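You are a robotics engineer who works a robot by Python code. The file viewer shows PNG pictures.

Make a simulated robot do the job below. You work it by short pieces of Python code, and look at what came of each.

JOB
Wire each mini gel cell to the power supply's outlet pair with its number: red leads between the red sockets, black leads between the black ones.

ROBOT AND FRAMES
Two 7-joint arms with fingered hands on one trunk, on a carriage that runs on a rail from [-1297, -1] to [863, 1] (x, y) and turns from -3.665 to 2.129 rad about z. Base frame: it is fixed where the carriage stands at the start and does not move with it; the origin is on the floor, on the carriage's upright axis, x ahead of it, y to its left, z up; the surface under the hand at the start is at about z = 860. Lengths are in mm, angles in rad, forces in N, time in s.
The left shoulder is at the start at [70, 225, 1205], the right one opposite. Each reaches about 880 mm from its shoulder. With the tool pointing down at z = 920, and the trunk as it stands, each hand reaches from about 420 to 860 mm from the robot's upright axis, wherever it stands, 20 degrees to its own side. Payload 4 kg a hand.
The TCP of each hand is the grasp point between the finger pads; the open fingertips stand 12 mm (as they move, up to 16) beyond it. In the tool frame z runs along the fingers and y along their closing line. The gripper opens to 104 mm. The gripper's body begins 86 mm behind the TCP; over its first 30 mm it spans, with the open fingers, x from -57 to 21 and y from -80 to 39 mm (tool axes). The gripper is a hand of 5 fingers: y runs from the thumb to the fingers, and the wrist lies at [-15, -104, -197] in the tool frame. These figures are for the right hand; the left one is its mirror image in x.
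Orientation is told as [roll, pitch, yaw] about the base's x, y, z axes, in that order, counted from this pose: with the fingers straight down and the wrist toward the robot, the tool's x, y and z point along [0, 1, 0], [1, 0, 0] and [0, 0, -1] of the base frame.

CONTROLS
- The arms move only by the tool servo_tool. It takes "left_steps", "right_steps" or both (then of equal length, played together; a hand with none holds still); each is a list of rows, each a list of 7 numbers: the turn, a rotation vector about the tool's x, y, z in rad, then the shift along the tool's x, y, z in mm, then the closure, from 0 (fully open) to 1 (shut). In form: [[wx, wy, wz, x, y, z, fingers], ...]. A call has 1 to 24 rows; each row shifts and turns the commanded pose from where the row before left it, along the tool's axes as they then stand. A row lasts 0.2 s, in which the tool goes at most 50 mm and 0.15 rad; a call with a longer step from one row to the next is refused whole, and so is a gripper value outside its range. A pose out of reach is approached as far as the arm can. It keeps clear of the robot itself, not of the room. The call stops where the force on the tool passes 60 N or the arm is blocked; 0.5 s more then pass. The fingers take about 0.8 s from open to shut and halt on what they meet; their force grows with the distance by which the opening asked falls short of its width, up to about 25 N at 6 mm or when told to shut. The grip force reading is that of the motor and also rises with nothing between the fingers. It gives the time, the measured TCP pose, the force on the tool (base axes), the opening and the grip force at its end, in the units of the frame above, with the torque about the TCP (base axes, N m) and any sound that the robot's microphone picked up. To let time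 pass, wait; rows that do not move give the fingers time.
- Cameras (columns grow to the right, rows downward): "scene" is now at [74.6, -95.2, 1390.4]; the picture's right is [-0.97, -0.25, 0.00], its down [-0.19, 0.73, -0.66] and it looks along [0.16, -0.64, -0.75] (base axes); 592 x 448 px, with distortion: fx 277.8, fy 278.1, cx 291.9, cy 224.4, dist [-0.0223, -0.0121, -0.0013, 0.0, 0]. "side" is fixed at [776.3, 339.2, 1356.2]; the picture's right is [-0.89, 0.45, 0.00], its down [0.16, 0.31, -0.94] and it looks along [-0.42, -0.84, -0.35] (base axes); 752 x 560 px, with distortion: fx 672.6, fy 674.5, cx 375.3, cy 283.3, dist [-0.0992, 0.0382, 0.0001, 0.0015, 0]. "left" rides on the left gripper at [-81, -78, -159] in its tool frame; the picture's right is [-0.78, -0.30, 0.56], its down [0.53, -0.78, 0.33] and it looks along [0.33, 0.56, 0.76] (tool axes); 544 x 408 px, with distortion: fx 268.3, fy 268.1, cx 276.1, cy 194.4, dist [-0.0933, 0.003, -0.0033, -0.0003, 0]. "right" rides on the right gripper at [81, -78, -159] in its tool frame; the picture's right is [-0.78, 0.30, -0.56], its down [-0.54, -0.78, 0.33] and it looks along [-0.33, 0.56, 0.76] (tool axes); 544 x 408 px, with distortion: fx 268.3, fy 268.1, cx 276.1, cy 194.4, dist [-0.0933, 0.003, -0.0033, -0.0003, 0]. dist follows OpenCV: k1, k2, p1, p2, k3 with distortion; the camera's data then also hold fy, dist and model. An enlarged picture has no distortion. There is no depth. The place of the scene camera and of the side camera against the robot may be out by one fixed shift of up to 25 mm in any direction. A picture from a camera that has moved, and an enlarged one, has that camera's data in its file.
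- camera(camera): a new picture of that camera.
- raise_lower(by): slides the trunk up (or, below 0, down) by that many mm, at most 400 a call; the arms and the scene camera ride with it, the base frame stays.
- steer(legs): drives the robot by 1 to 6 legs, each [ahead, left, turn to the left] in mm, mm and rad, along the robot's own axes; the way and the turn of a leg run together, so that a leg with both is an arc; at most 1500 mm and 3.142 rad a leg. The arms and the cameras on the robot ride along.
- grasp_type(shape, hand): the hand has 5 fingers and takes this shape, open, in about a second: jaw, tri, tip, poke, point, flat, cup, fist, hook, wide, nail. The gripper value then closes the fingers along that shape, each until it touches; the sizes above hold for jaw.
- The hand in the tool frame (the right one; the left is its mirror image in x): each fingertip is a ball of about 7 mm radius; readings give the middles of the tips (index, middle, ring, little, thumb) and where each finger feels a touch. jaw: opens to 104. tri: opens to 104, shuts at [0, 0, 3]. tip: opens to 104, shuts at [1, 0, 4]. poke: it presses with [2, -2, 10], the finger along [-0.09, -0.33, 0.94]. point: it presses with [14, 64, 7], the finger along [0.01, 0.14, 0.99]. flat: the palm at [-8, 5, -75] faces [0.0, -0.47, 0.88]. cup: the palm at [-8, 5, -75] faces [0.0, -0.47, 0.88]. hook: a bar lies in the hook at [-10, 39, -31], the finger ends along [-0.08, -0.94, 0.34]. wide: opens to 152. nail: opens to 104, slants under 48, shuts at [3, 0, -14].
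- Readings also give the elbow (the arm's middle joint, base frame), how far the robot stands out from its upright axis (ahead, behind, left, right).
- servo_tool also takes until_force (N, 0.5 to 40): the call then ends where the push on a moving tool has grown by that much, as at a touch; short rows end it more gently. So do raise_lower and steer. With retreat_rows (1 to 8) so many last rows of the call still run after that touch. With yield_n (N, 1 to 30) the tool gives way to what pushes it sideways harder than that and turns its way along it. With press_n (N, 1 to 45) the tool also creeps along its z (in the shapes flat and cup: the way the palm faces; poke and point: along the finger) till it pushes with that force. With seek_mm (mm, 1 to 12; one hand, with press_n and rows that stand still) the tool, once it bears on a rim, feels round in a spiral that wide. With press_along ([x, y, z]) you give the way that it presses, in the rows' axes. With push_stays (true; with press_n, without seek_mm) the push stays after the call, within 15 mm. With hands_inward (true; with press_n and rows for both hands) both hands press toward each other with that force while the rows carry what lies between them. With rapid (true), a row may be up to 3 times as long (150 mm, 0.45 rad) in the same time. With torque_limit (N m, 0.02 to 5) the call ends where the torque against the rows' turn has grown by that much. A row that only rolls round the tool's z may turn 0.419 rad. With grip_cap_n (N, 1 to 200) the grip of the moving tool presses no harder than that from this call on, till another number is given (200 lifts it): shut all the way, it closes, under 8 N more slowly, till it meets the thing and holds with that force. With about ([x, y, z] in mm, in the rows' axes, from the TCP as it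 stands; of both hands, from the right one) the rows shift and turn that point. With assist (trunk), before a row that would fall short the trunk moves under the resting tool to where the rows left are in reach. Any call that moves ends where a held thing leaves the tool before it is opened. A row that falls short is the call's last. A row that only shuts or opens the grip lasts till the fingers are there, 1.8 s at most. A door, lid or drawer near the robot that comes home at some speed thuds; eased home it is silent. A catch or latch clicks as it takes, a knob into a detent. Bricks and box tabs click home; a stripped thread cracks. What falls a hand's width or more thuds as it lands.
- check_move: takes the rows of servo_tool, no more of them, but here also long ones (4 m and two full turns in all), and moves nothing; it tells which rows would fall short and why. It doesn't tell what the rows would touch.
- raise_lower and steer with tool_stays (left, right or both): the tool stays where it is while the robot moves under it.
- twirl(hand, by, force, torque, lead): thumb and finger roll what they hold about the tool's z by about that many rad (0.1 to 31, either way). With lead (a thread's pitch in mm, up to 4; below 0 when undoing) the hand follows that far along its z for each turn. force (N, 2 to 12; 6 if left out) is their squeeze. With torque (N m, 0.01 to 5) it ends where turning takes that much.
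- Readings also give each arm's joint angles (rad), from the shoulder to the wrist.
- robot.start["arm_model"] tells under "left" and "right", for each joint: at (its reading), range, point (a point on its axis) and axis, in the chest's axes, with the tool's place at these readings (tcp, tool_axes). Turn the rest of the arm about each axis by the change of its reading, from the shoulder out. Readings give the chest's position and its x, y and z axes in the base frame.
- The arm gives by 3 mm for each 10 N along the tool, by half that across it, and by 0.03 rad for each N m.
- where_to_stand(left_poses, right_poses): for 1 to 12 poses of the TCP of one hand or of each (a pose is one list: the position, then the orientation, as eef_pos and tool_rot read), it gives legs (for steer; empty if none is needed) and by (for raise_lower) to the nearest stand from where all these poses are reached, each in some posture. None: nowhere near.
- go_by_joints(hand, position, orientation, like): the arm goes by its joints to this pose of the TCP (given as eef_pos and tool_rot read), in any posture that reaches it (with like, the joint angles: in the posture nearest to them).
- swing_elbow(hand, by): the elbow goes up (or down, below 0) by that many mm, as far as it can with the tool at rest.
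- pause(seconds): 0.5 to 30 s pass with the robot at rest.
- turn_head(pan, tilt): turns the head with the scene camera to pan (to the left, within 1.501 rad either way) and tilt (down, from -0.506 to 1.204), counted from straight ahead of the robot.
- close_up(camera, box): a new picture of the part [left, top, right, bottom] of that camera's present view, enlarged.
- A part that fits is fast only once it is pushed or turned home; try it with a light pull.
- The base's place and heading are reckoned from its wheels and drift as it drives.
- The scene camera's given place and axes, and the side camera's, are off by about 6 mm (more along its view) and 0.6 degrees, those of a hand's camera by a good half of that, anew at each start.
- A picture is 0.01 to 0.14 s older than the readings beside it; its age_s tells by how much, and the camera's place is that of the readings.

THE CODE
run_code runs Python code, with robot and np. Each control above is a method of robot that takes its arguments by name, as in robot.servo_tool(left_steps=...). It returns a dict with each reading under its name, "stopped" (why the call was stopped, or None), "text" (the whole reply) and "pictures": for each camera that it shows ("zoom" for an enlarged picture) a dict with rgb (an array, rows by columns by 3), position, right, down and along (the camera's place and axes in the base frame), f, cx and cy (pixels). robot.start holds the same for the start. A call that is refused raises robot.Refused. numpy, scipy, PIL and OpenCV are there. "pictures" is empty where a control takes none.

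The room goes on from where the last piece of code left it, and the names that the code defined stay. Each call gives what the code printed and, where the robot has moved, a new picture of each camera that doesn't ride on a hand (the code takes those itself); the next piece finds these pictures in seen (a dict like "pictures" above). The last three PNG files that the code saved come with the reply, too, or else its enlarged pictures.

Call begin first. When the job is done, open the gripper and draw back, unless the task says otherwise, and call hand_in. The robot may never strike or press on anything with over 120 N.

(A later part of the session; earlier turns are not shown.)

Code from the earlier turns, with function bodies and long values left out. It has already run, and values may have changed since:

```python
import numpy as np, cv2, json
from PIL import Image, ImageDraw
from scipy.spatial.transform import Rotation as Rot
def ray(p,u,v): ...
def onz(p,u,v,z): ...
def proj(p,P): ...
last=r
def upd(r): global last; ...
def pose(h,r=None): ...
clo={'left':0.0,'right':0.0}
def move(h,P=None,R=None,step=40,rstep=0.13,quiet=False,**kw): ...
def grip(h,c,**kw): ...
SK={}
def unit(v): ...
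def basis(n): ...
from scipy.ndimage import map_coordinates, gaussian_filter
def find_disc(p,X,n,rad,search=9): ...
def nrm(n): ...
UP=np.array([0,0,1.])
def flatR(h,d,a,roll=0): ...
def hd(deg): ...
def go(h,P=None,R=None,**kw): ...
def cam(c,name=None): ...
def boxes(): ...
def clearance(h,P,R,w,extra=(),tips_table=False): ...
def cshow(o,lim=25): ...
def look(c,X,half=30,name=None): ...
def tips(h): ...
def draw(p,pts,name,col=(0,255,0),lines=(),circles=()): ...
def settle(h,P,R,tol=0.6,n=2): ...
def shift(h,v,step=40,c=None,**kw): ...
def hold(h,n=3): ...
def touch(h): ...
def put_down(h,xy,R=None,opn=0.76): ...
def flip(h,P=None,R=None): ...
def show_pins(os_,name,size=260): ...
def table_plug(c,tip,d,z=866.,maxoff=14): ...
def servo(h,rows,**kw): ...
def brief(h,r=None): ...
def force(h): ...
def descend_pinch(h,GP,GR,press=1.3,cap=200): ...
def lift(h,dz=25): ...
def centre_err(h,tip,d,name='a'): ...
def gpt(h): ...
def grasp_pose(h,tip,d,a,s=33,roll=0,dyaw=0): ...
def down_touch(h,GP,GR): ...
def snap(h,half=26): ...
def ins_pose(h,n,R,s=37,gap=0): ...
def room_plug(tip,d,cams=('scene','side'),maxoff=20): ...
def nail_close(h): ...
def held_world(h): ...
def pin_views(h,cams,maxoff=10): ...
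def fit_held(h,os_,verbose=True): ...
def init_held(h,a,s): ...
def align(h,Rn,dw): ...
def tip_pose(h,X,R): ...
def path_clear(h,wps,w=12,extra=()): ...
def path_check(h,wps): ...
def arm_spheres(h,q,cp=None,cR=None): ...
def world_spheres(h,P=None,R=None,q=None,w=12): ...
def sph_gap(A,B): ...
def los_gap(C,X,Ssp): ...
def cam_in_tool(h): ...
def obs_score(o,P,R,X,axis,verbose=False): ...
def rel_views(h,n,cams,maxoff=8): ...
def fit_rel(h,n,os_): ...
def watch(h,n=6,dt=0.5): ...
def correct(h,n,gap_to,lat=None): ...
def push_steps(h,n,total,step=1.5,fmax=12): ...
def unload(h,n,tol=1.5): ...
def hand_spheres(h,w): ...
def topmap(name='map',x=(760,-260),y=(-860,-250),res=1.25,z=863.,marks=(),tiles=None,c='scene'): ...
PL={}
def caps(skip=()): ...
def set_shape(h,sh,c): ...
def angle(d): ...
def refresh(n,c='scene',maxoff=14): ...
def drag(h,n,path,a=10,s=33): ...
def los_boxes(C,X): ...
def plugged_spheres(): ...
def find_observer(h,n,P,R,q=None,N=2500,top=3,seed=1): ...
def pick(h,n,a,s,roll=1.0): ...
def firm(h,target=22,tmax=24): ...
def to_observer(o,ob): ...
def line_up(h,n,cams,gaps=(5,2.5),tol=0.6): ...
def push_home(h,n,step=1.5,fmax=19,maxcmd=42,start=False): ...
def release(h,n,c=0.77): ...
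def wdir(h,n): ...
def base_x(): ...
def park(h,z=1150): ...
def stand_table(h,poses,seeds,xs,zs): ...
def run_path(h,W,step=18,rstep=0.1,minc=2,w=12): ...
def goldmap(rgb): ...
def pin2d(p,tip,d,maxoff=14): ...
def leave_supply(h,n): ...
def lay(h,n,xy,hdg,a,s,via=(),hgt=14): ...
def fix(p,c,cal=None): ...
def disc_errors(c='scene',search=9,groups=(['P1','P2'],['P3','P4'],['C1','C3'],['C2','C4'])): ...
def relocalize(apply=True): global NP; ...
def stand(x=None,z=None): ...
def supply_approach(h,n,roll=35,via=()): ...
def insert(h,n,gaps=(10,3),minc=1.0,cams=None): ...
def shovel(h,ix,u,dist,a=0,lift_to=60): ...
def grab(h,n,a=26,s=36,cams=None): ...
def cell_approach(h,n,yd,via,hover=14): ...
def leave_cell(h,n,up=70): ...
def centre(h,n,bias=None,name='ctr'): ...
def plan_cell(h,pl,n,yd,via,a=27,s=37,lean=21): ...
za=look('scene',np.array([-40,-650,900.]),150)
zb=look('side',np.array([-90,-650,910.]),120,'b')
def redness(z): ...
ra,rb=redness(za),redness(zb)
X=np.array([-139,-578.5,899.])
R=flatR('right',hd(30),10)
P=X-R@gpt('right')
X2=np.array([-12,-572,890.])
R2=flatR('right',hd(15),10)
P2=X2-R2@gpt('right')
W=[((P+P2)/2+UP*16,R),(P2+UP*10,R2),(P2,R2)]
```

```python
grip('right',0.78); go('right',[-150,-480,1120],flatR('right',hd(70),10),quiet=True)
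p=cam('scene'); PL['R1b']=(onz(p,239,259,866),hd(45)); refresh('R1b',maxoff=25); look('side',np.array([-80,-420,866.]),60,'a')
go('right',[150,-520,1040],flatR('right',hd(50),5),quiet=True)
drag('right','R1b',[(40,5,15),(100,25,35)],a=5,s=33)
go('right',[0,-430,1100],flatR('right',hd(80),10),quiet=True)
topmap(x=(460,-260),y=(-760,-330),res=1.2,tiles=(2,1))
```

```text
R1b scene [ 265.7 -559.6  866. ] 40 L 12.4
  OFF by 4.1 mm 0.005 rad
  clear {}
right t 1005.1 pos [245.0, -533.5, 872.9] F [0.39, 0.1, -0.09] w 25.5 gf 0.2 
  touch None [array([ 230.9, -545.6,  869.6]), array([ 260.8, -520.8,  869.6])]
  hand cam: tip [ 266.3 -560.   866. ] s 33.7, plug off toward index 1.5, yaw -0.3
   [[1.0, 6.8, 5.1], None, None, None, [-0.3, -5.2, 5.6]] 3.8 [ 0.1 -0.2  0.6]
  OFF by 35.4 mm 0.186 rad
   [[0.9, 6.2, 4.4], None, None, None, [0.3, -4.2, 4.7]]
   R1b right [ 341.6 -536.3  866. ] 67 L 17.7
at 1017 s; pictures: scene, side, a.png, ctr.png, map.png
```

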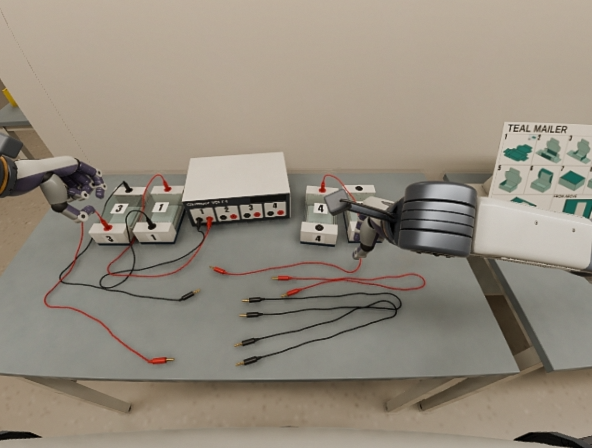

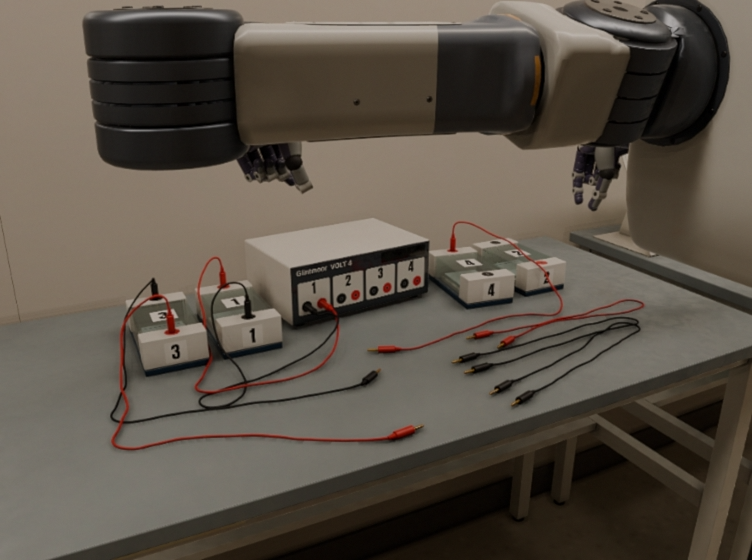

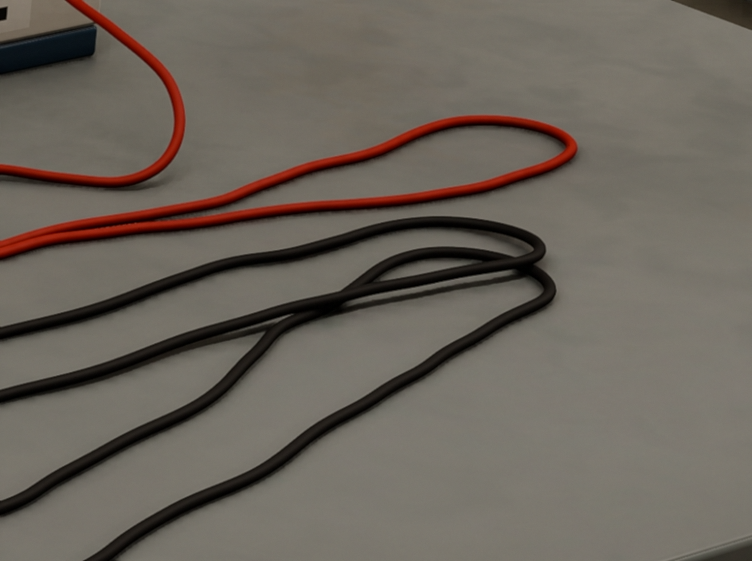

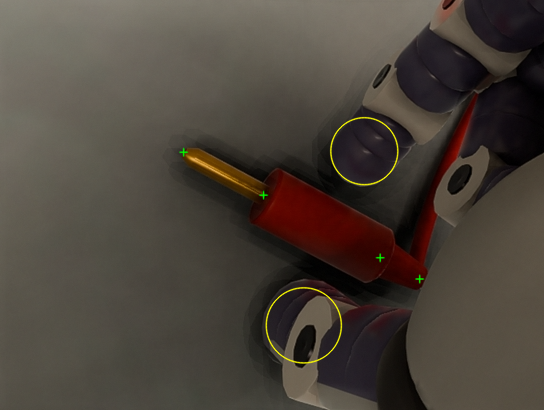

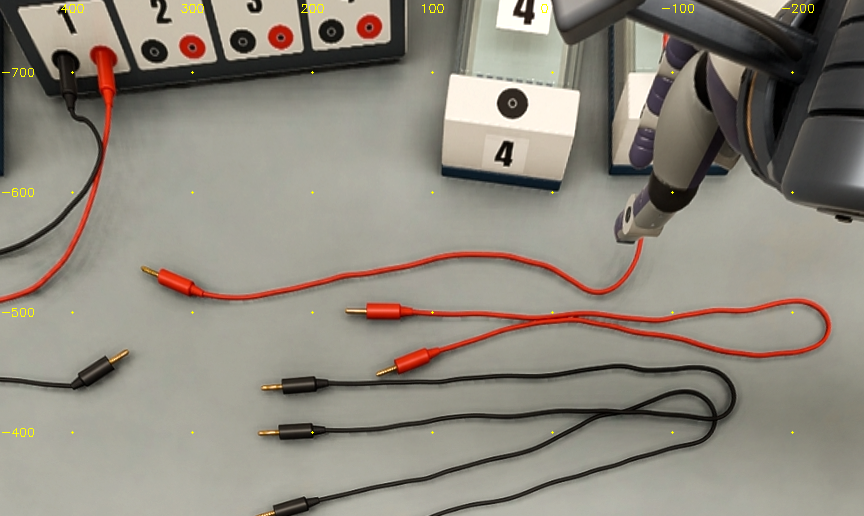

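```python
_drag=drag
def drag(h,n,path,a=10,s=33):
    GP,GR=grasp_pose(h,*PL[n],a,s,-0.5); g=GP+GR@gpt(h); W=[(GP+UP*60,GR),(GP,GR)]
    for dx,dy,tn in path:
        R=Rot.from_rotvec(UP*np.radians(tn)).as_matrix()@GR; W.append((g+[dx,dy,0]-R@gpt(h),R))
    W.append((W[-1][0]+UP*70,W[-1][1])); t=path_check(h,W); assert t.startswith('every'),t
    _drag(h,n,path,a,s)
drag('right','R3a',[(22,-24,0)],a=10,s=33); print(last['right_joint angles'],last['right_elbow'])
shift('right',UP*40); set_shape('right','nail',0.78)
via=[([150,-480,1000],0),([-80,-620,1060],1)]
for yd in [100,108]: ok=plan_cell('right','R3a','C2k',yd,via)
```

```text
clear {'R3b': 6.0, 'R3bb': 9.6}
right t 1025.4 pos [207.0, -437.6, 872.7] F [0.07, -0.08, 0.19] w 24.4 gf 0.1 
  touch [None, None, None, None, [-6.4, -22.3, 12.4]] [array([ 209.7, -456.5,  869.2]), array([ 205.8, -417.3,  869.7])]
  hand cam: tip [ 242.9 -436.   866. ] s 35.1, plug off toward index 2.0, yaw 0.1
   [[0.5, 5.4, 6.0], None, None, None, [0.1, -6.0, 5.7]] 3.8 [ 0.  -0.3  2.4]
   [[0.1, 4.7, 7.2], None, None, None, [0.0, -6.3, 6.2]]
   R3a right [ 266. -463.  866.] 90 L 18.8
[1.0, 0.213, -1.571, 1.82, 0.344, -1.414, 1.618] [-148.7, -352.6, 1137.9]
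{'table': 2.2, 'C2': 9.7, 'C4': 25.1} every row is in reach pick {'table': 2.2}
{'table': 2.2, 'C2': 9.7, 'C4': 28.9} right hand would fall short: row 16 (row 16: joint 4 at its end (1 is at the shoulder); short by 54.0 mm and 0.0 rad; the last pose is in reach with the trunk moved by -100.0 mm; with assist the robot looks for a place from which the rows are in reach) pick {'table': 2.2}
at 1038 s; pictures: scene, side, ctr.png
```

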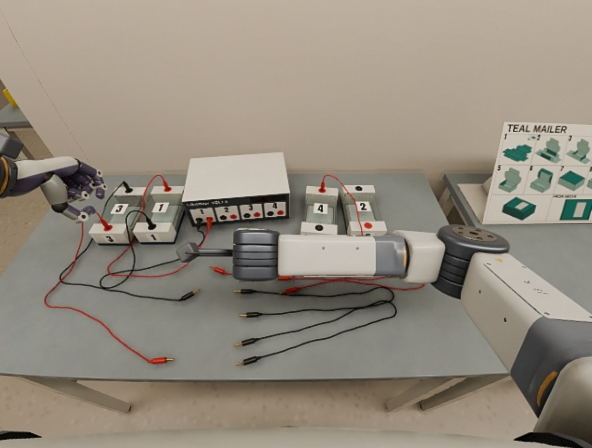

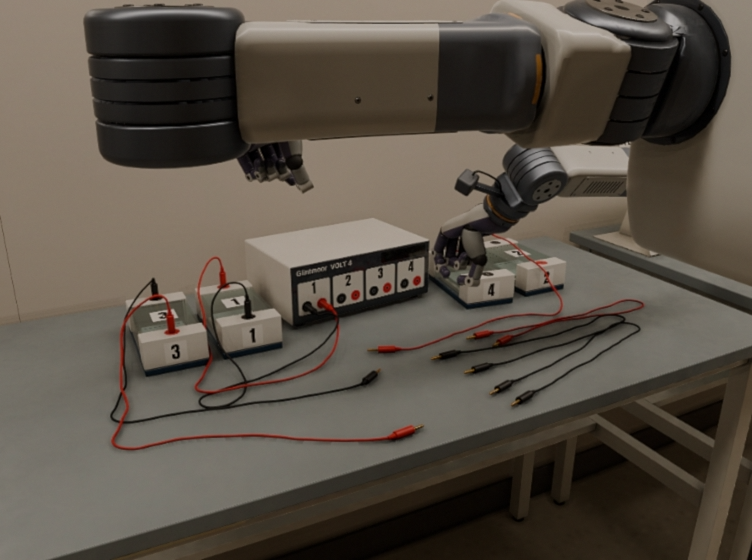

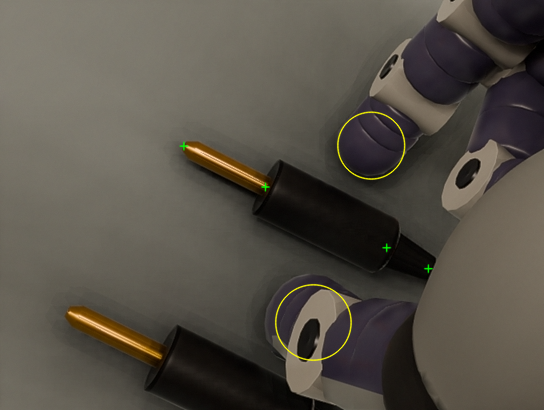

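```python
shift('right',UP*70); upd(robot.raise_lower(by=-60)); print(last['chest position'],last['left_eef_pos'],last['right_eef_pos'])
assert plan_cell('right','R3a','C2k',104,via)
grab('right','R3a',27,37,cams=['right','side','scene'])
OB=cell_approach('right','C2k',104,via,hover=16)
```

```text
[131.0, 0.2, 1261.0] [470.0, -480.6, 1091.1] [228.7, -461.9, 995.4]
{'table': 2.2, 'C2': 9.7, 'C4': 26.9} every row is in reach pick {'table': 2.2}
  clear {'table': 2.2}
right t 1047.5 pos [233.7, -462.3, 853.6] F [-0.2, 0.19, 1.35] w 22.9 gf 0.0 
  touch [[-3.2, 21.2, -7.8], None, None, None, None] [array([ 228.8, -481.1,  865.9]), array([ 229.1, -443.2,  867.9])]
  hand cam: tip [ 265.1 -462.2  866. ] s 36.1, plug off toward index -0.4, yaw 0.6
right t 1050.9 pos [233.2, -461.9, 854.0] F [-0.15, -0.12, 3.09] w 7.3 gf 4.9 
   [[2.2, 4.3, -11.0], None, None, None, [1.7, -10.1, -13.8]]
right t 1052.6 pos [233.8, -461.2, 860.4] F [0.11, 0.17, 0.01] w 7.0 gf 3.3 
   [[3.0, 2.7, -12.3], None, None, None, [2.5, -9.9, -13.6]]
right t 1055.1 pos [232.3, -461.2, 880.0] F [0.5, -0.4, -0.4] w 3.0 gf 10.8 
  held: tip [36.6 -4.1  2.3] sd [0.3 0.3 0.6] lean 22.6 side -0.7 s 37.8 axis at grip [  1.7  -3.6 -12.2]
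   res [('right', [-0.0, 0.1, -0.1]), ('side', [-0.0, -0.3, 0.0]), ('scene', [0.0, -1.1, 0.4])]
  at full depth {'C2': 11.7}
  path {} every row is in reach
right t 1068.3 pos [-90.2, -799.5, 972.8] F [0.3, -0.3, -0.1] w 1.8 gf 10.6 
  q [1.386, 0.534, -2.005, 0.705, 0.351, 0.759, -0.094] elbow [-254.3, -365.5, 1196.1] [[2.9, 2.0, -10.6], None, None, None, [2.7, -9.9, -10.6]]
  obs [ -32.9 -516.5  993.8] [-1.56, -0.03, -1.84] {'los': 12.1, 'az': 75.7, 'el': 21.8, 'dist': 414.0, 'clear': 44.3, 'gap': 138.7, 'margin': 0.8}
  obs [ -84.3 -506.7  959.6] [-1.18, -0.03, -1.78] {'los': 11.5, 'az': 60.7, 'el': 25.2, 'dist': 401.6, 'clear': 52.1, 'gap': 127.5, 'margin': 0.6}
  obs [  27.9 -523.6  940.7] [-0.63, -0.16, -1.68] {'los': 12.0, 'az': 62.1, 'el': 24.4, 'dist': 435.6, 'clear': 56.3, 'gap': 175.1, 'margin': 0.7}
  obs [  84.2 -533.6  942.4] [-0.61, -0.23, -2.01] {'los': 12.2, 'az': 73.8, 'el': 22.1, 'dist': 462.1, 'clear': 52.2, 'gap': 197.7, 'margin': 0.7}
at 1068 s; pictures: scene, side, ctr.png
```

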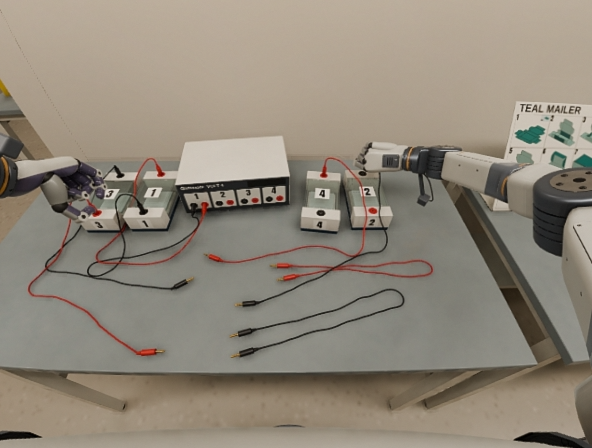

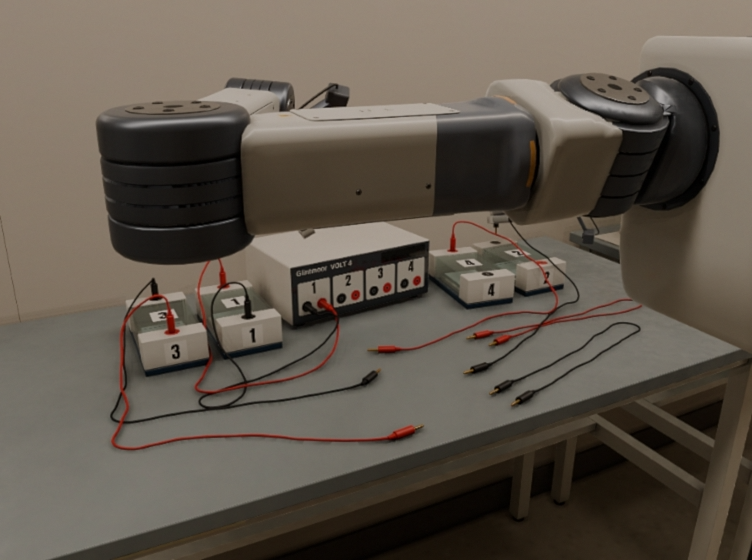

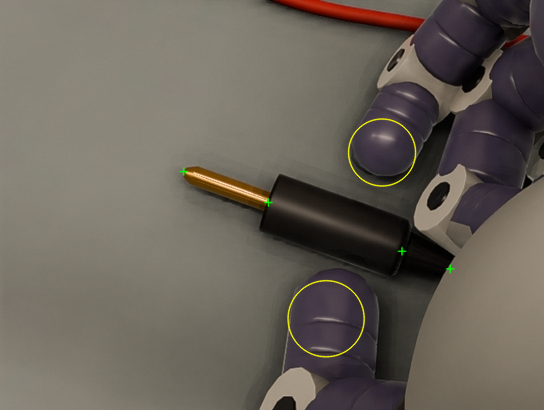

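```python
import inspect
to_observer('left',OB[2]); fit_rel('right','C2k',rel_views('right','C2k',['right','left','side']))
```

```text
obs path {} every row is in reach
  gap to other arm 178
   right disc (array([0.4, 2.3, 0. ]), np.float64(11.89), np.float64(0.51)) pin (np.float64(18.6), np.float64(3.9))
   left disc (array([2.1, 0.8, 0. ]), np.float64(11.82), np.float64(0.82)) pin (np.float64(18.8), np.float64(3.8))
   side disc (array([-3.6,  7.3,  0. ]), np.float64(8.03), np.float64(0.09)) pin None
  gap 16.7 lateral [2.1 2.8 0. ] sd [0.1 0.2 0.3] tilt 8.2 [2.1 7.9 0.6] res [('right', [0.0, -0.1, 0.1]), ('left', [-0.0, 0.1, -0.2])]
at 1073 s; pictures: scene, side, rel.png
```

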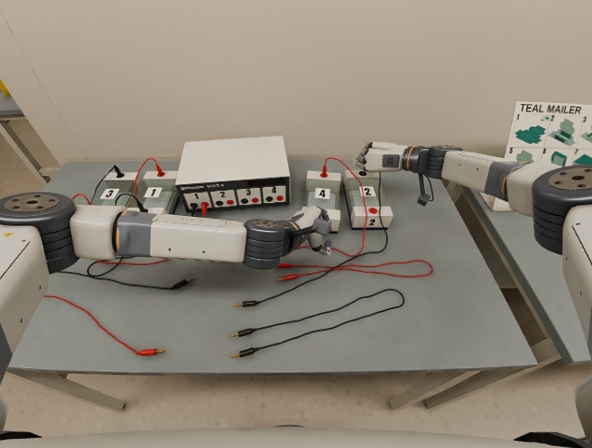

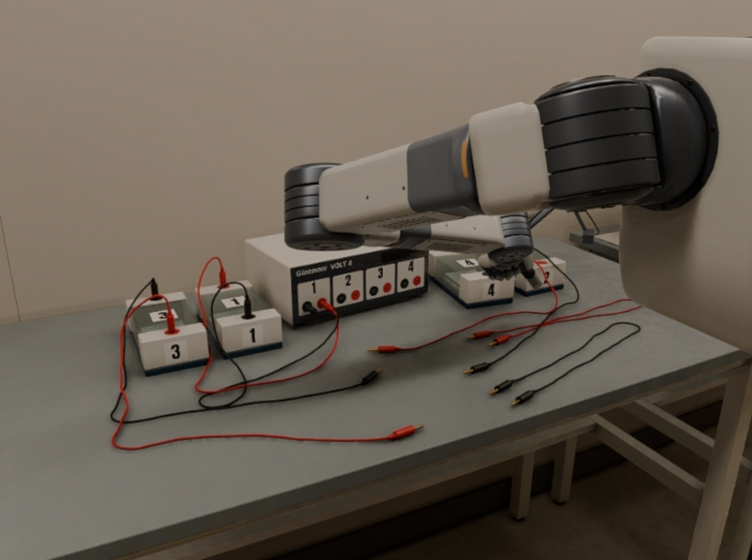

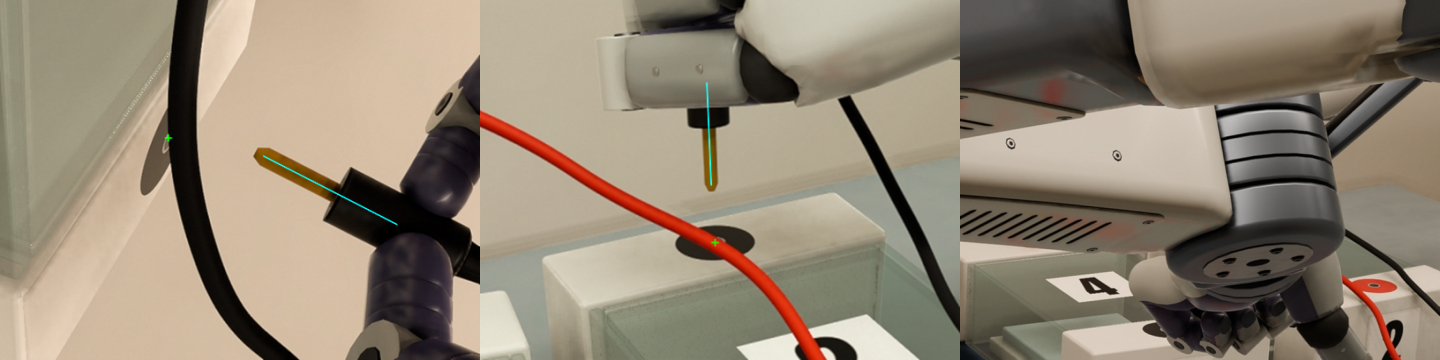

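```python
gap,lat=line_up('right','C2k',['right','left'],gaps=(8,))
```

```text
   right disc None pin (np.float64(18.3), np.float64(3.9))
   left disc (array([2.3, 1.4, 0. ]), np.float64(11.8), np.float64(0.81)) pin (np.float64(9.1), np.float64(3.8))
  gap 8.1 lateral [0.2 0.9 0. ] sd [0.4 0.9 0.5] tilt 0.3 [-0.   0.3  0. ] res [('right', [0.5, 0.8, 0.0]), ('left', [-0.0, -0.2, -0.0])]
   right disc None pin (np.float64(18.6), np.float64(3.9))
   left disc (array([2.4, 1.6, 0. ]), np.float64(11.8), np.float64(0.81)) pin (np.float64(9.1), np.float64(3.8))
  gap 7.0 lateral [-0.5 -0.8  0. ] sd [0.4 0.9 0.5] tilt 0.2 [ 0.1 -0.1  0. ] res [('right', [-0.2, 0.2, -0.0]), ('left', [-0.0, 0.0, 0.1])]
   right disc None pin (np.float64(18.3), np.float64(3.9))
   left disc (array([2.4, 1.4, 0. ]), np.float64(11.8), np.float64(0.81)) pin (np.float64(9.1), np.float64(3.8))
  gap 8.4 lateral [0.4 1.5 0. ] sd [0.4 0.9 0.5] tilt 0.2 [0.1 0.2 0. ] res [('right', [0.3, 0.4, 0.0]), ('left', [-0.0, -0.1, -0.1])]
   right disc None pin (np.float64(18.3), np.float64(3.9))
   left disc (array([2.3, 1.2, 0. ]), np.float64(11.81), np.float64(0.82)) pin (np.float64(9.4), np.float64(3.8))
  gap 8.7 lateral [0.8 0.5 0. ] sd [0.4 0.9 0.5] tilt 0.2 [0.2 0.  0. ] res [('right', [0.8, 1.0, 0.0]), ('left', [-0.0, -0.2, 0.0])]
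at 1078 s; pictures: scene, side, rel.png
```

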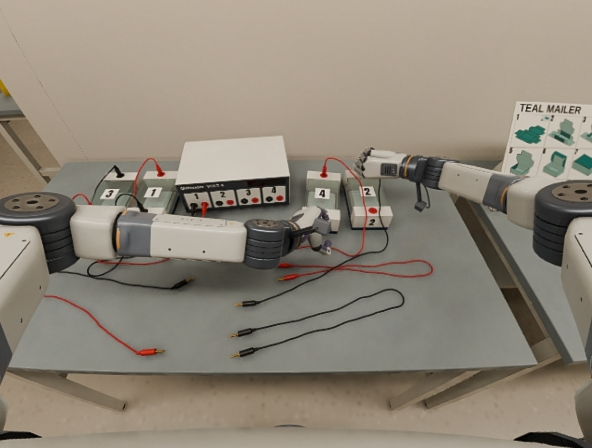

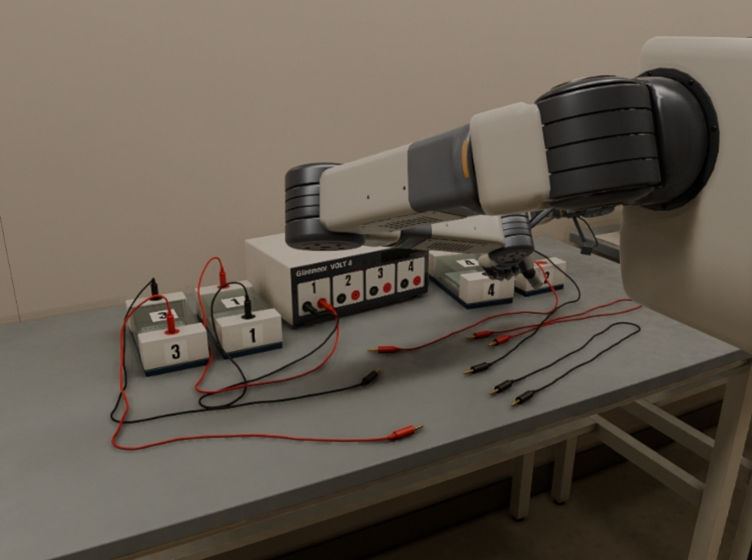

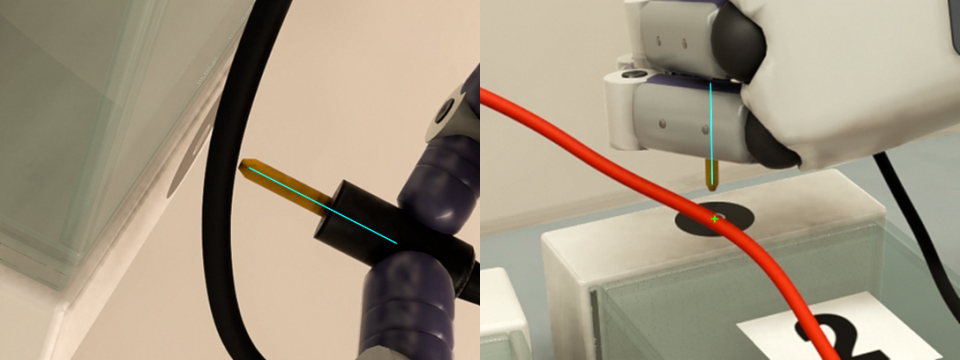

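```python
p1=look('scene',SK['C2k']+UP*8,35,'a'); p2=look('right',SK['C2k']+UP*5,25,'b'); p3=look('left',SK['C2k']+UP*5,25,'c')
print(p1['position'],p2['position'],p3['position'])
```

```text
[ 122.4 -125.9 1447. ] [-206.9 -647.9  934.3] [  65.  -425.7 1098.7]
at 1078 s; pictures: a.png, b.png, c.png
```

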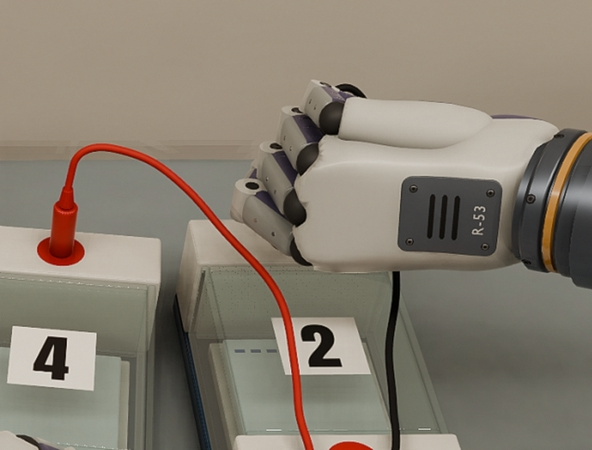

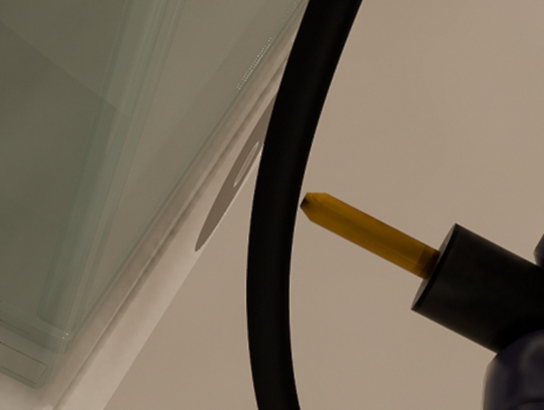

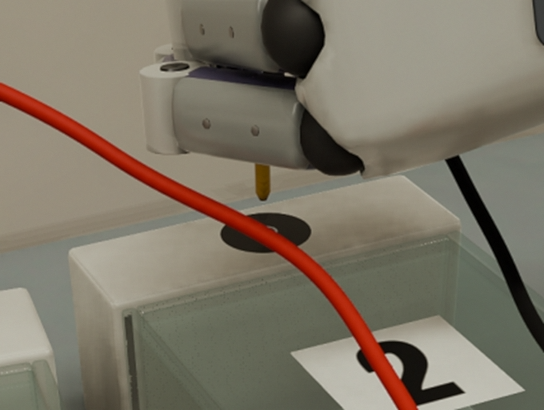

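```python
def disc_graze(p,n,rad=11.9,show='g'):
    "fit the projected disc (2D shift only) to its visible edge in a grazing view; returns the world shift of the camera"
    G=gaussian_filter(p['rgb'][...,1].astype(float),0.8); N=nrm(n); a,b=basis(N)
    th=np.linspace(0,2*np.pi,180,endpoint=False); pts=np.array([proj(p,SK[n]+rad*(np.cos(t)*a+np.sin(t)*b)) for t in th])
    tg=np.roll(pts,-1,0)-np.roll(pts,1,0); nn=np.c_[tg[:,1],-tg[:,0]]; nn/=np.linalg.norm(nn,axis=1)[:,None]; c=pts.mean(0)
    if ((pts-c)*nn).sum()<0: nn=-nn
    best=[]
    for du in np.arange(-40,40.1,1):
        for dv in np.arange(-40,40.1,1):
            q=pts+[du,dv]; o=map_coordinates(G,[(q+1.5*nn)[:,1],(q+1.5*nn)[:,0]],order=1); i=map_coordinates(G,[(q-1.5*nn)[:,1],(q-1.5*nn)[:,0]],order=1)
            ok=(i>25)&(o>25); best.append((np.clip((o-i)*ok,-10,25).sum(),du,dv))
    best.sort(reverse=True); _,du,dv=best[0]
    im=p['rgb'].copy(); im=cv2.resize(im,None,fx=2,fy=2,interpolation=cv2.INTER_CUBIC)
    for q in (pts+[du,dv])[::3]: cv2.circle(im,(int(2*q[0]+0.5),int(2*q[1]+0.5)),1,(0,255,0),-1)
    c0=proj(p,SK[n])+[du,dv]; cv2.circle(im,(int(2*c0[0]+0.5),int(2*c0[1]+0.5)),2,(0,255,255),-1)
    Image.fromarray(np.clip(im*1.4,0,255).astype(np.uint8)).save(show+'.png')
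    rr=ray(p,*c0)[1]; X=p['position']+rr*np.linalg.norm(SK[n]-p['position']); print(best[:2],'shift',X-SK[n]); return SK[n]-X
sh=disc_graze(p2,'C2k')
os_=rel_views('right','C2k',['right','left'])
for o in os_:
    if o['c']=='right': o['Cw']=o['Cw']+sh; o['disc']=True
fit_rel('right','C2k',os_)
```

```text
[(np.float64(3057.1052017558177), np.float64(4.0), np.float64(-21.0)), (np.float64(3055.8340140802084), np.float64(4.0), np.float64(-20.0))] shift [ 1.9  1.6 -0.8]
   right disc None pin (np.float64(18.3), np.float64(3.9))
   left disc (array([2.4, 1.5, 0. ]), np.float64(11.81), np.float64(0.81)) pin (np.float64(9.1), np.float64(3.8))
  gap 8.3 lateral [ 0.1 -1.2  0. ] sd [0.1 0.2 0.3] tilt 0.3 [ 0.2 -0.2  0. ] res [('right', [-0.0, -0.1, -0.0]), ('left', [0.0, 0.1, 0.1])]
at 1078 s; pictures: g.png, rel.png
```

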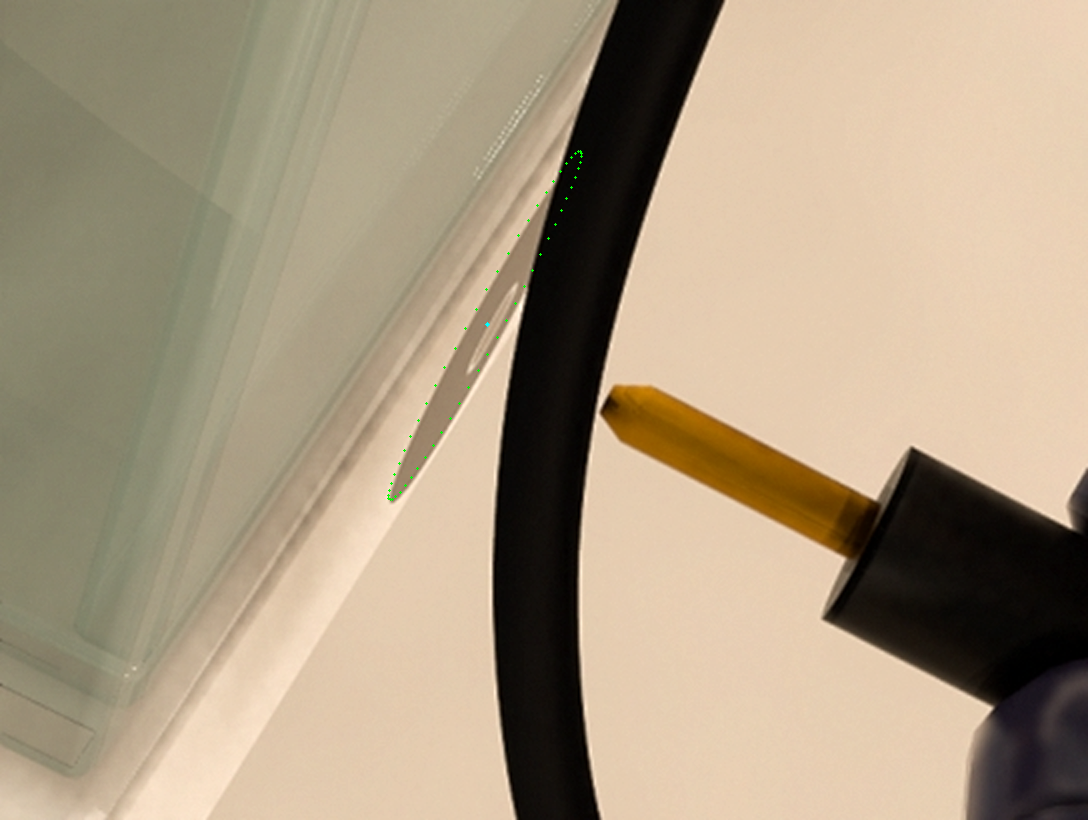

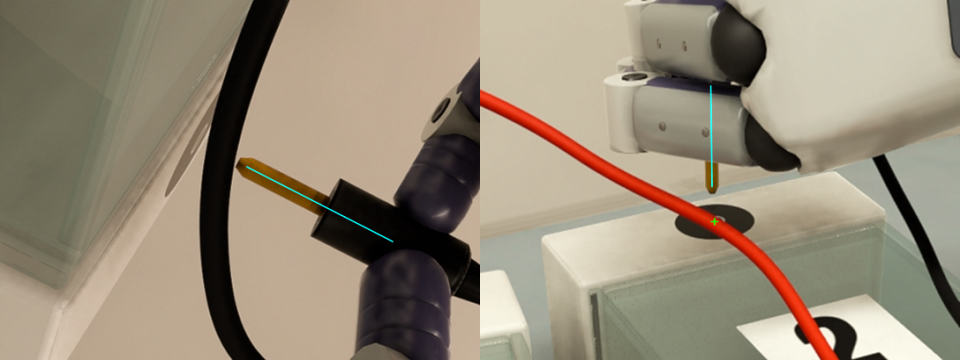

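```python
def views_sh(h,n,cams,sh):
    os_=rel_views(h,n,cams)
    for o in os_:
        if o['c']==h and not o['disc']: o['Cw']=o['Cw']+sh; o['disc']=True
    return os_
correct('right','C2k',4)
gap,lat,d=fit_rel('right','C2k',views_sh('right','C2k',['right','left'],sh))
for i in range(2):
    if np.linalg.norm(lat)<0.6: break
    shift('right',-lat); hold('right',2); gap,lat,d=fit_rel('right','C2k',views_sh('right','C2k',['right','left'],sh))
c=cshow(clearance('right',pose('right')[0]-nrm('C2k')*(gap+19),pose('right')[1],12),12); print('at full depth',c)
look('right',SK['C2k']+UP*5,25,'b');
```

```text
right disc None pin (np.float64(18.4), np.float64(3.9))
   left disc (array([2.3, 1.5, 0. ]), np.float64(11.83), np.float64(0.77)) pin (np.float64(8.7), np.float64(3.7))
  gap 2.7 lateral [-0.9 -1.8  0. ] sd [0.1 0.2 0.3] tilt 0.6 [-0.3  0.6  0. ] res [('right', [-0.0, -0.1, 0.0]), ('left', [0.0, 0.2, -0.3])]
   right disc None pin (np.float64(18.3), np.float64(3.9))
   left disc (array([2.4, 1.6, 0. ]), np.float64(11.82), np.float64(0.76)) pin (np.float64(8.4), np.float64(3.8))
  gap 2.9 lateral [-0.3  0.1  0. ] sd [0.1 0.2 0.3] tilt 0.5 [-0.3  0.3  0. ] res [('right', [-0.0, -0.4, -0.0]), ('left', [0.0, 0.4, 0.0])]
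at full depth {'C2': 11.0}
at 1081 s; pictures: scene, side, rel.png, b.png
```

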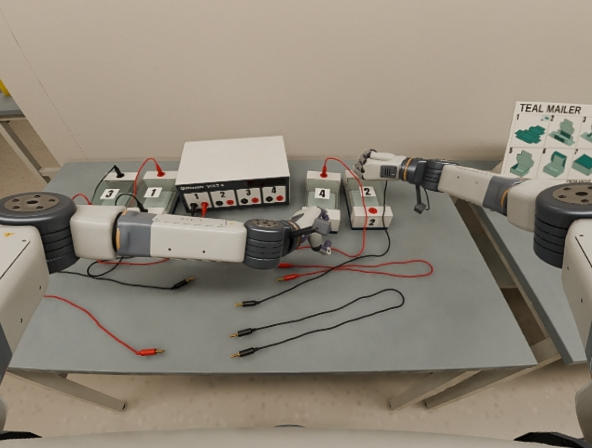

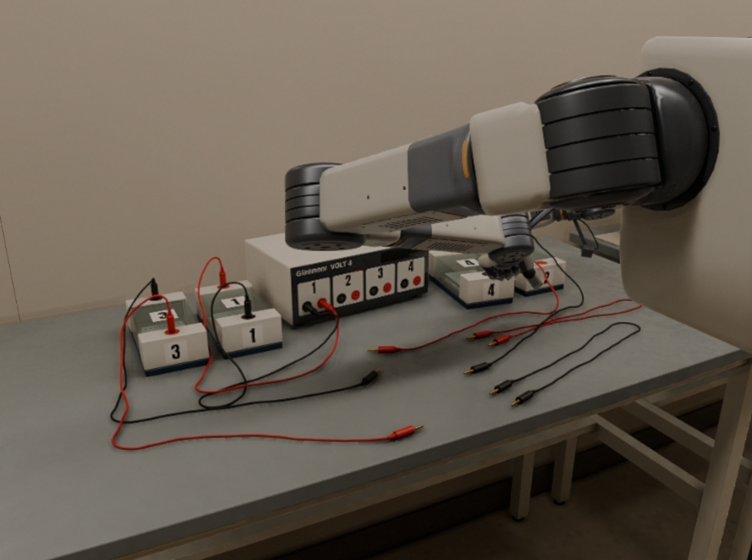

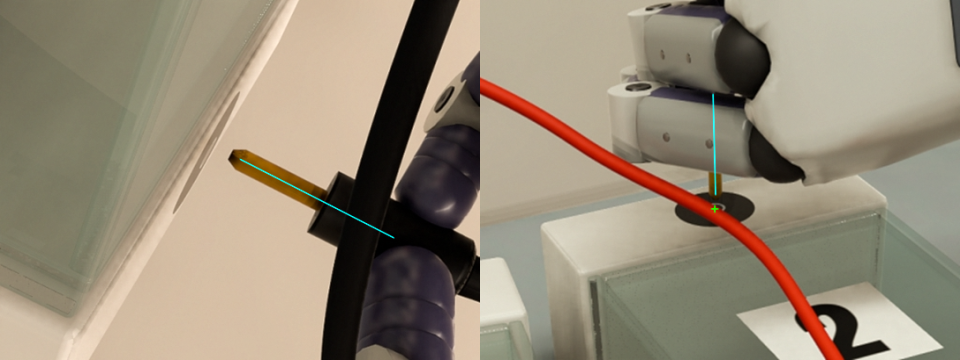

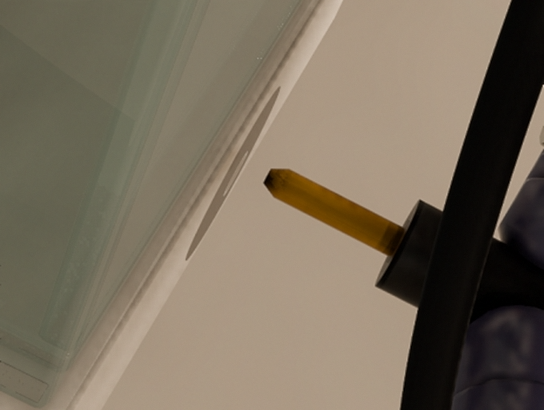

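```python
p2=look('right',SK['C2k']+UP*5,25); sh=disc_graze(p2,'C2k')
gap,lat,d=fit_rel('right','C2k',views_sh('right','C2k',['right','left'],sh))
if np.linalg.norm(lat)>0.6:
    shift('right',-lat); hold('right',2); gap,lat,d=fit_rel('right','C2k',views_sh('right','C2k',['right','left'],sh))
assert np.linalg.norm(lat)<0.9
sn,why=push_home('right','C2k')
look('right',SK['C2k']+UP*10,30,'b'); look('left',SK['C2k']+UP*10,40,'c');
```

```text
[(np.float64(4407.4416588537315), np.float64(-6.0), np.float64(-11.0)), (np.float64(4323.603886979875), np.float64(-6.0), np.float64(-10.0))] shift [ 0.6  0.6 -1.3]
   right disc None pin (np.float64(18.2), np.float64(3.9))
   left disc (array([2.4, 1.6, 0. ]), np.float64(11.82), np.float64(0.77)) pin (np.float64(8.4), np.float64(3.7))
  gap 3.6 lateral [0.4 1.8 0. ] sd [0.1 0.2 0.3] tilt 0.4 [-0.3  0.3  0. ] res [('right', [-0.0, -0.2, 0.0]), ('left', [0.0, 0.3, 0.0])]
   right disc None pin (np.float64(18.1), np.float64(3.9))
   left disc (array([2.3, 1.5, 0. ]), np.float64(11.82), np.float64(0.78)) pin (np.float64(8.2), np.float64(3.7))
  gap 4.7 lateral [0.2 0.9 0. ] sd [0.1 0.2 0.3] tilt 0.9 [-0.8  0.4  0. ] res [('right', [-0.0, -0.6, 0.0]), ('left', [0.0, 0.7, -0.0])]
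Traceback (most recent call last):
  File "code119", line 5, in <module>
    assert np.linalg.norm(lat)<0.9
           ^^^^^^^^^^^^^^^^^^^^^^^
AssertionError
at 1082 s; pictures: scene, side, g.png, rel.png
```

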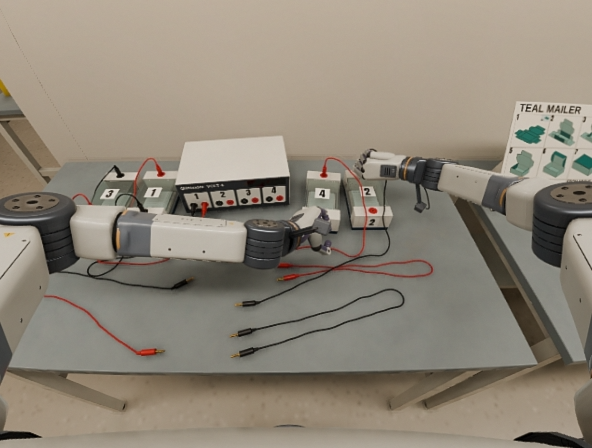

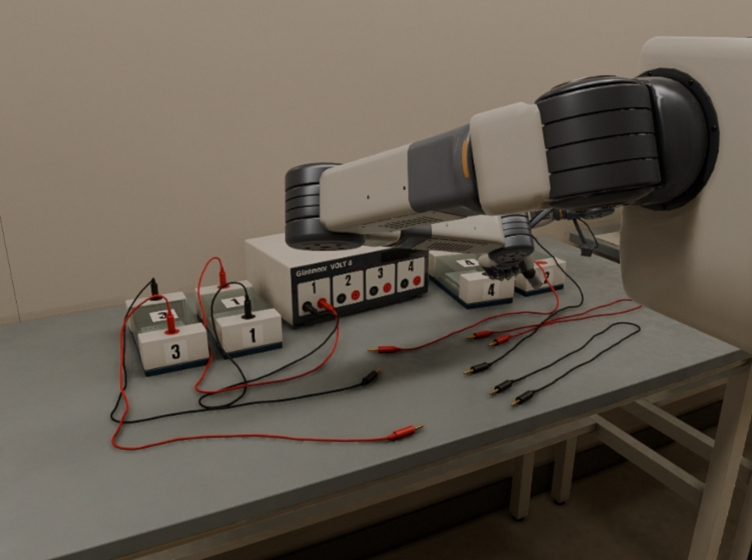

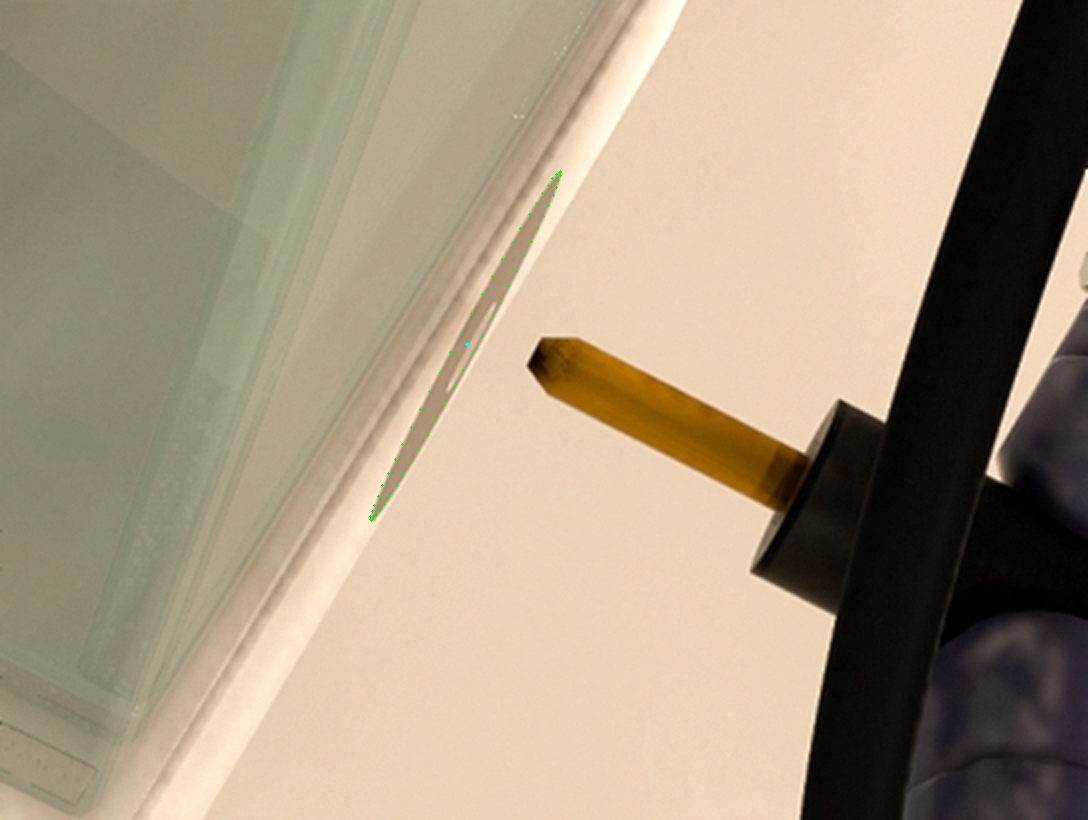

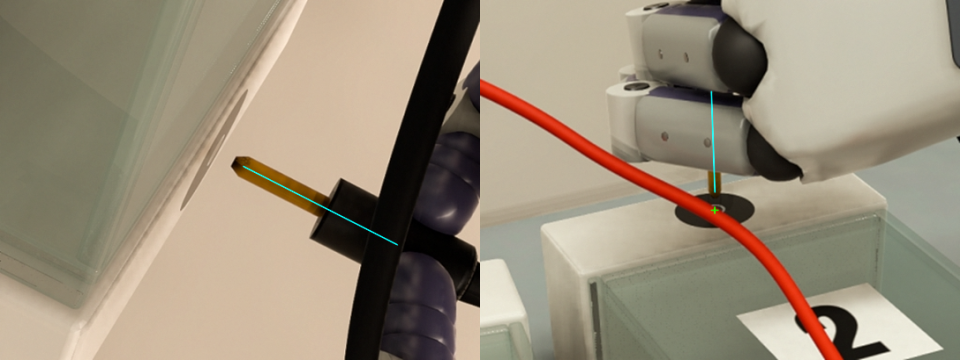

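```python
def graze(p,n,R=42):
    rad=9.9 if n[0]=='P' else 11.9
    G=gaussian_filter(p['rgb'][...,1].astype(float),0.8); N=nrm(n); a,b=basis(N)
    th=np.linspace(0,2*np.pi,180,endpoint=False); pts=np.array([proj(p,SK[n]+rad*(np.cos(t)*a+np.sin(t)*b)) for t in th])
    tg=np.roll(pts,-1,0)-np.roll(pts,1,0); nn=np.c_[tg[:,1],-tg[:,0]]; nn/=np.linalg.norm(nn,axis=1)[:,None]; c=pts.mean(0)
    if ((pts-c)*nn).sum()<0: nn=-nn
    def sc(D):
        q=pts[None]+D[:,None]; qo=q+1.5*nn; qi=q-1.5*nn
        o=map_coordinates(G,[qo[...,1],qo[...,0]],order=1); i=map_coordinates(G,[qi[...,1],qi[...,0]],order=1)
        return np.clip((o-i)*((i>25)&(o>25)),-10,25).sum(1)
    g=np.arange(-R,R+.1,1.); D=np.stack(np.meshgrid(g,g),-1).reshape(-1,2); s=sc(D); d0=D[s.argmax()]
    g=np.arange(-1.5,1.6,.25); D=d0+np.stack(np.meshgrid(g,g),-1).reshape(-1,2); s=sc(D); d0=D[s.argmax()]
    c0=proj(p,SK[n])+d0; X=p['position']+ray(p,*c0)[1]*np.linalg.norm(SK[n]-p['position'])
    return X,s.max()/(180*25)
def rel_views(h,n,cams,maxoff=8):
    "pin and socket in the same pictures; each camera is turned so that the socket falls where the map has it"
    out=[]; tip,d=held_world(h); ims=[]
    for c in cams:
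        p=look(c,SK[n]+nrm(n)*(4+max(0,(tip-SK[n])@nrm(n))*0.7),30+max(0,(tip-SK[n])@nrm(n))*0.3); o=pin2d(p,tip,d,maxoff)
        X,r,q=(None,0,0); el=unit(p['position']-SK[n])@nrm(n)
        if el>0.12: X,r,q=find_disc(p,SK[n],nrm(n),9.9 if n[0]=='P' else 11.9,6)
        okd=X is not None and q>0.4 and abs(r-(9.9 if n[0]=='P' else 11.9))<0.8; okp=o is not None and o['L']>5 and 3.2<o['W']<5
        if not okd and c==h and 0.025<el<0.25:
            X,q=graze(p,n); r=-1; okd=q>0.55
        print('  ',c,'disc',None if X is None else (X-SK[n],round(r,2),round(q,2)),'pin',None if o is None else (round(o['L'],1),round(o['W'],1)))
        im=draw(p,[X] if okd else [],None)
        if o is not None:
            I=lambda u:tuple(int(16*x) for x in u); cv2.line(im,I(o['end']),I(o['end']-o['a']*30*o['sc']),(0,255,255),1,cv2.LINE_AA,4)
        ims.append(cv2.resize(np.clip(im*1.3,0,255).astype(np.uint8),(480,360),interpolation=cv2.INTER_AREA))
        if okp:
            o['Cw']=p['position']+((SK[n]-X) if okd else 0); o['rew']=ray(p,*o['end'])[1]; o['rbw']=ray(p,*o['back'])[1]; o['c']=c; o['disc']=okd; o['own']=c==h; out.append(o)
    Image.fromarray(np.hstack(ims)).save('rel.png'); return out
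gap,lat,d=fit_rel('right','C2k',rel_views('right','C2k',['right','left']))
for i in range(3):
    if np.linalg.norm(lat)<0.6: break
    shift('right',-lat); hold('right',2); gap,lat,d=fit_rel('right','C2k',rel_views('right','C2k',['right','left']))
assert np.linalg.norm(lat)<0.9
sn,why=push_home('right','C2k')
look('right',SK['C2k']+UP*10,30,'b'); look('left',SK['C2k']+UP*10,40,'c');
```

```text
right disc (array([1.4, 1.1, 0.1]), -1, np.float64(0.99)) pin (np.float64(18.2), np.float64(3.9))
   left disc (array([2.3, 1.4, 0. ]), np.float64(11.81), np.float64(0.77)) pin (np.float64(8.2), np.float64(3.7))
  gap 3.7 lateral [-0.3 -0.1  0. ] sd [0.1 0.2 0.3] tilt 1.2 [-1.   0.7  0. ] res [('right', [-0.0, -0.2, 0.0]), ('left', [0.0, 0.3, -0.1])]
  depth:push/side -2.2:-0.3/0.5 -1.5:-0.2/0.2 0.2:-0.2/0.1 3.2:-0.3/0.3 3.9:-0.2/0.6 6.3:0.4/0.7 6.2:1.2/0.4 7.5:2.1/0.9 7.8:2.8/0.9 10.3:2.7/0.7 11.3:2.7/0.6 13.4:3.6/0.8 13.5:5.5/0.3 13.9:6.0/0.4 14.7:7.0/1.2 15.2:8.0/0.8 16.8:9.9/0.6 17.3:11.0/0.8 18.4:9.1/1.4 20.9:8.8/0.4['snap'] 20.9:10.4/0.2
  end: home snapped True gf 24.6 F [-0.2  0.1 10.4]
at 1101 s; pictures: scene, side, rel.png, b.png, c.png
```

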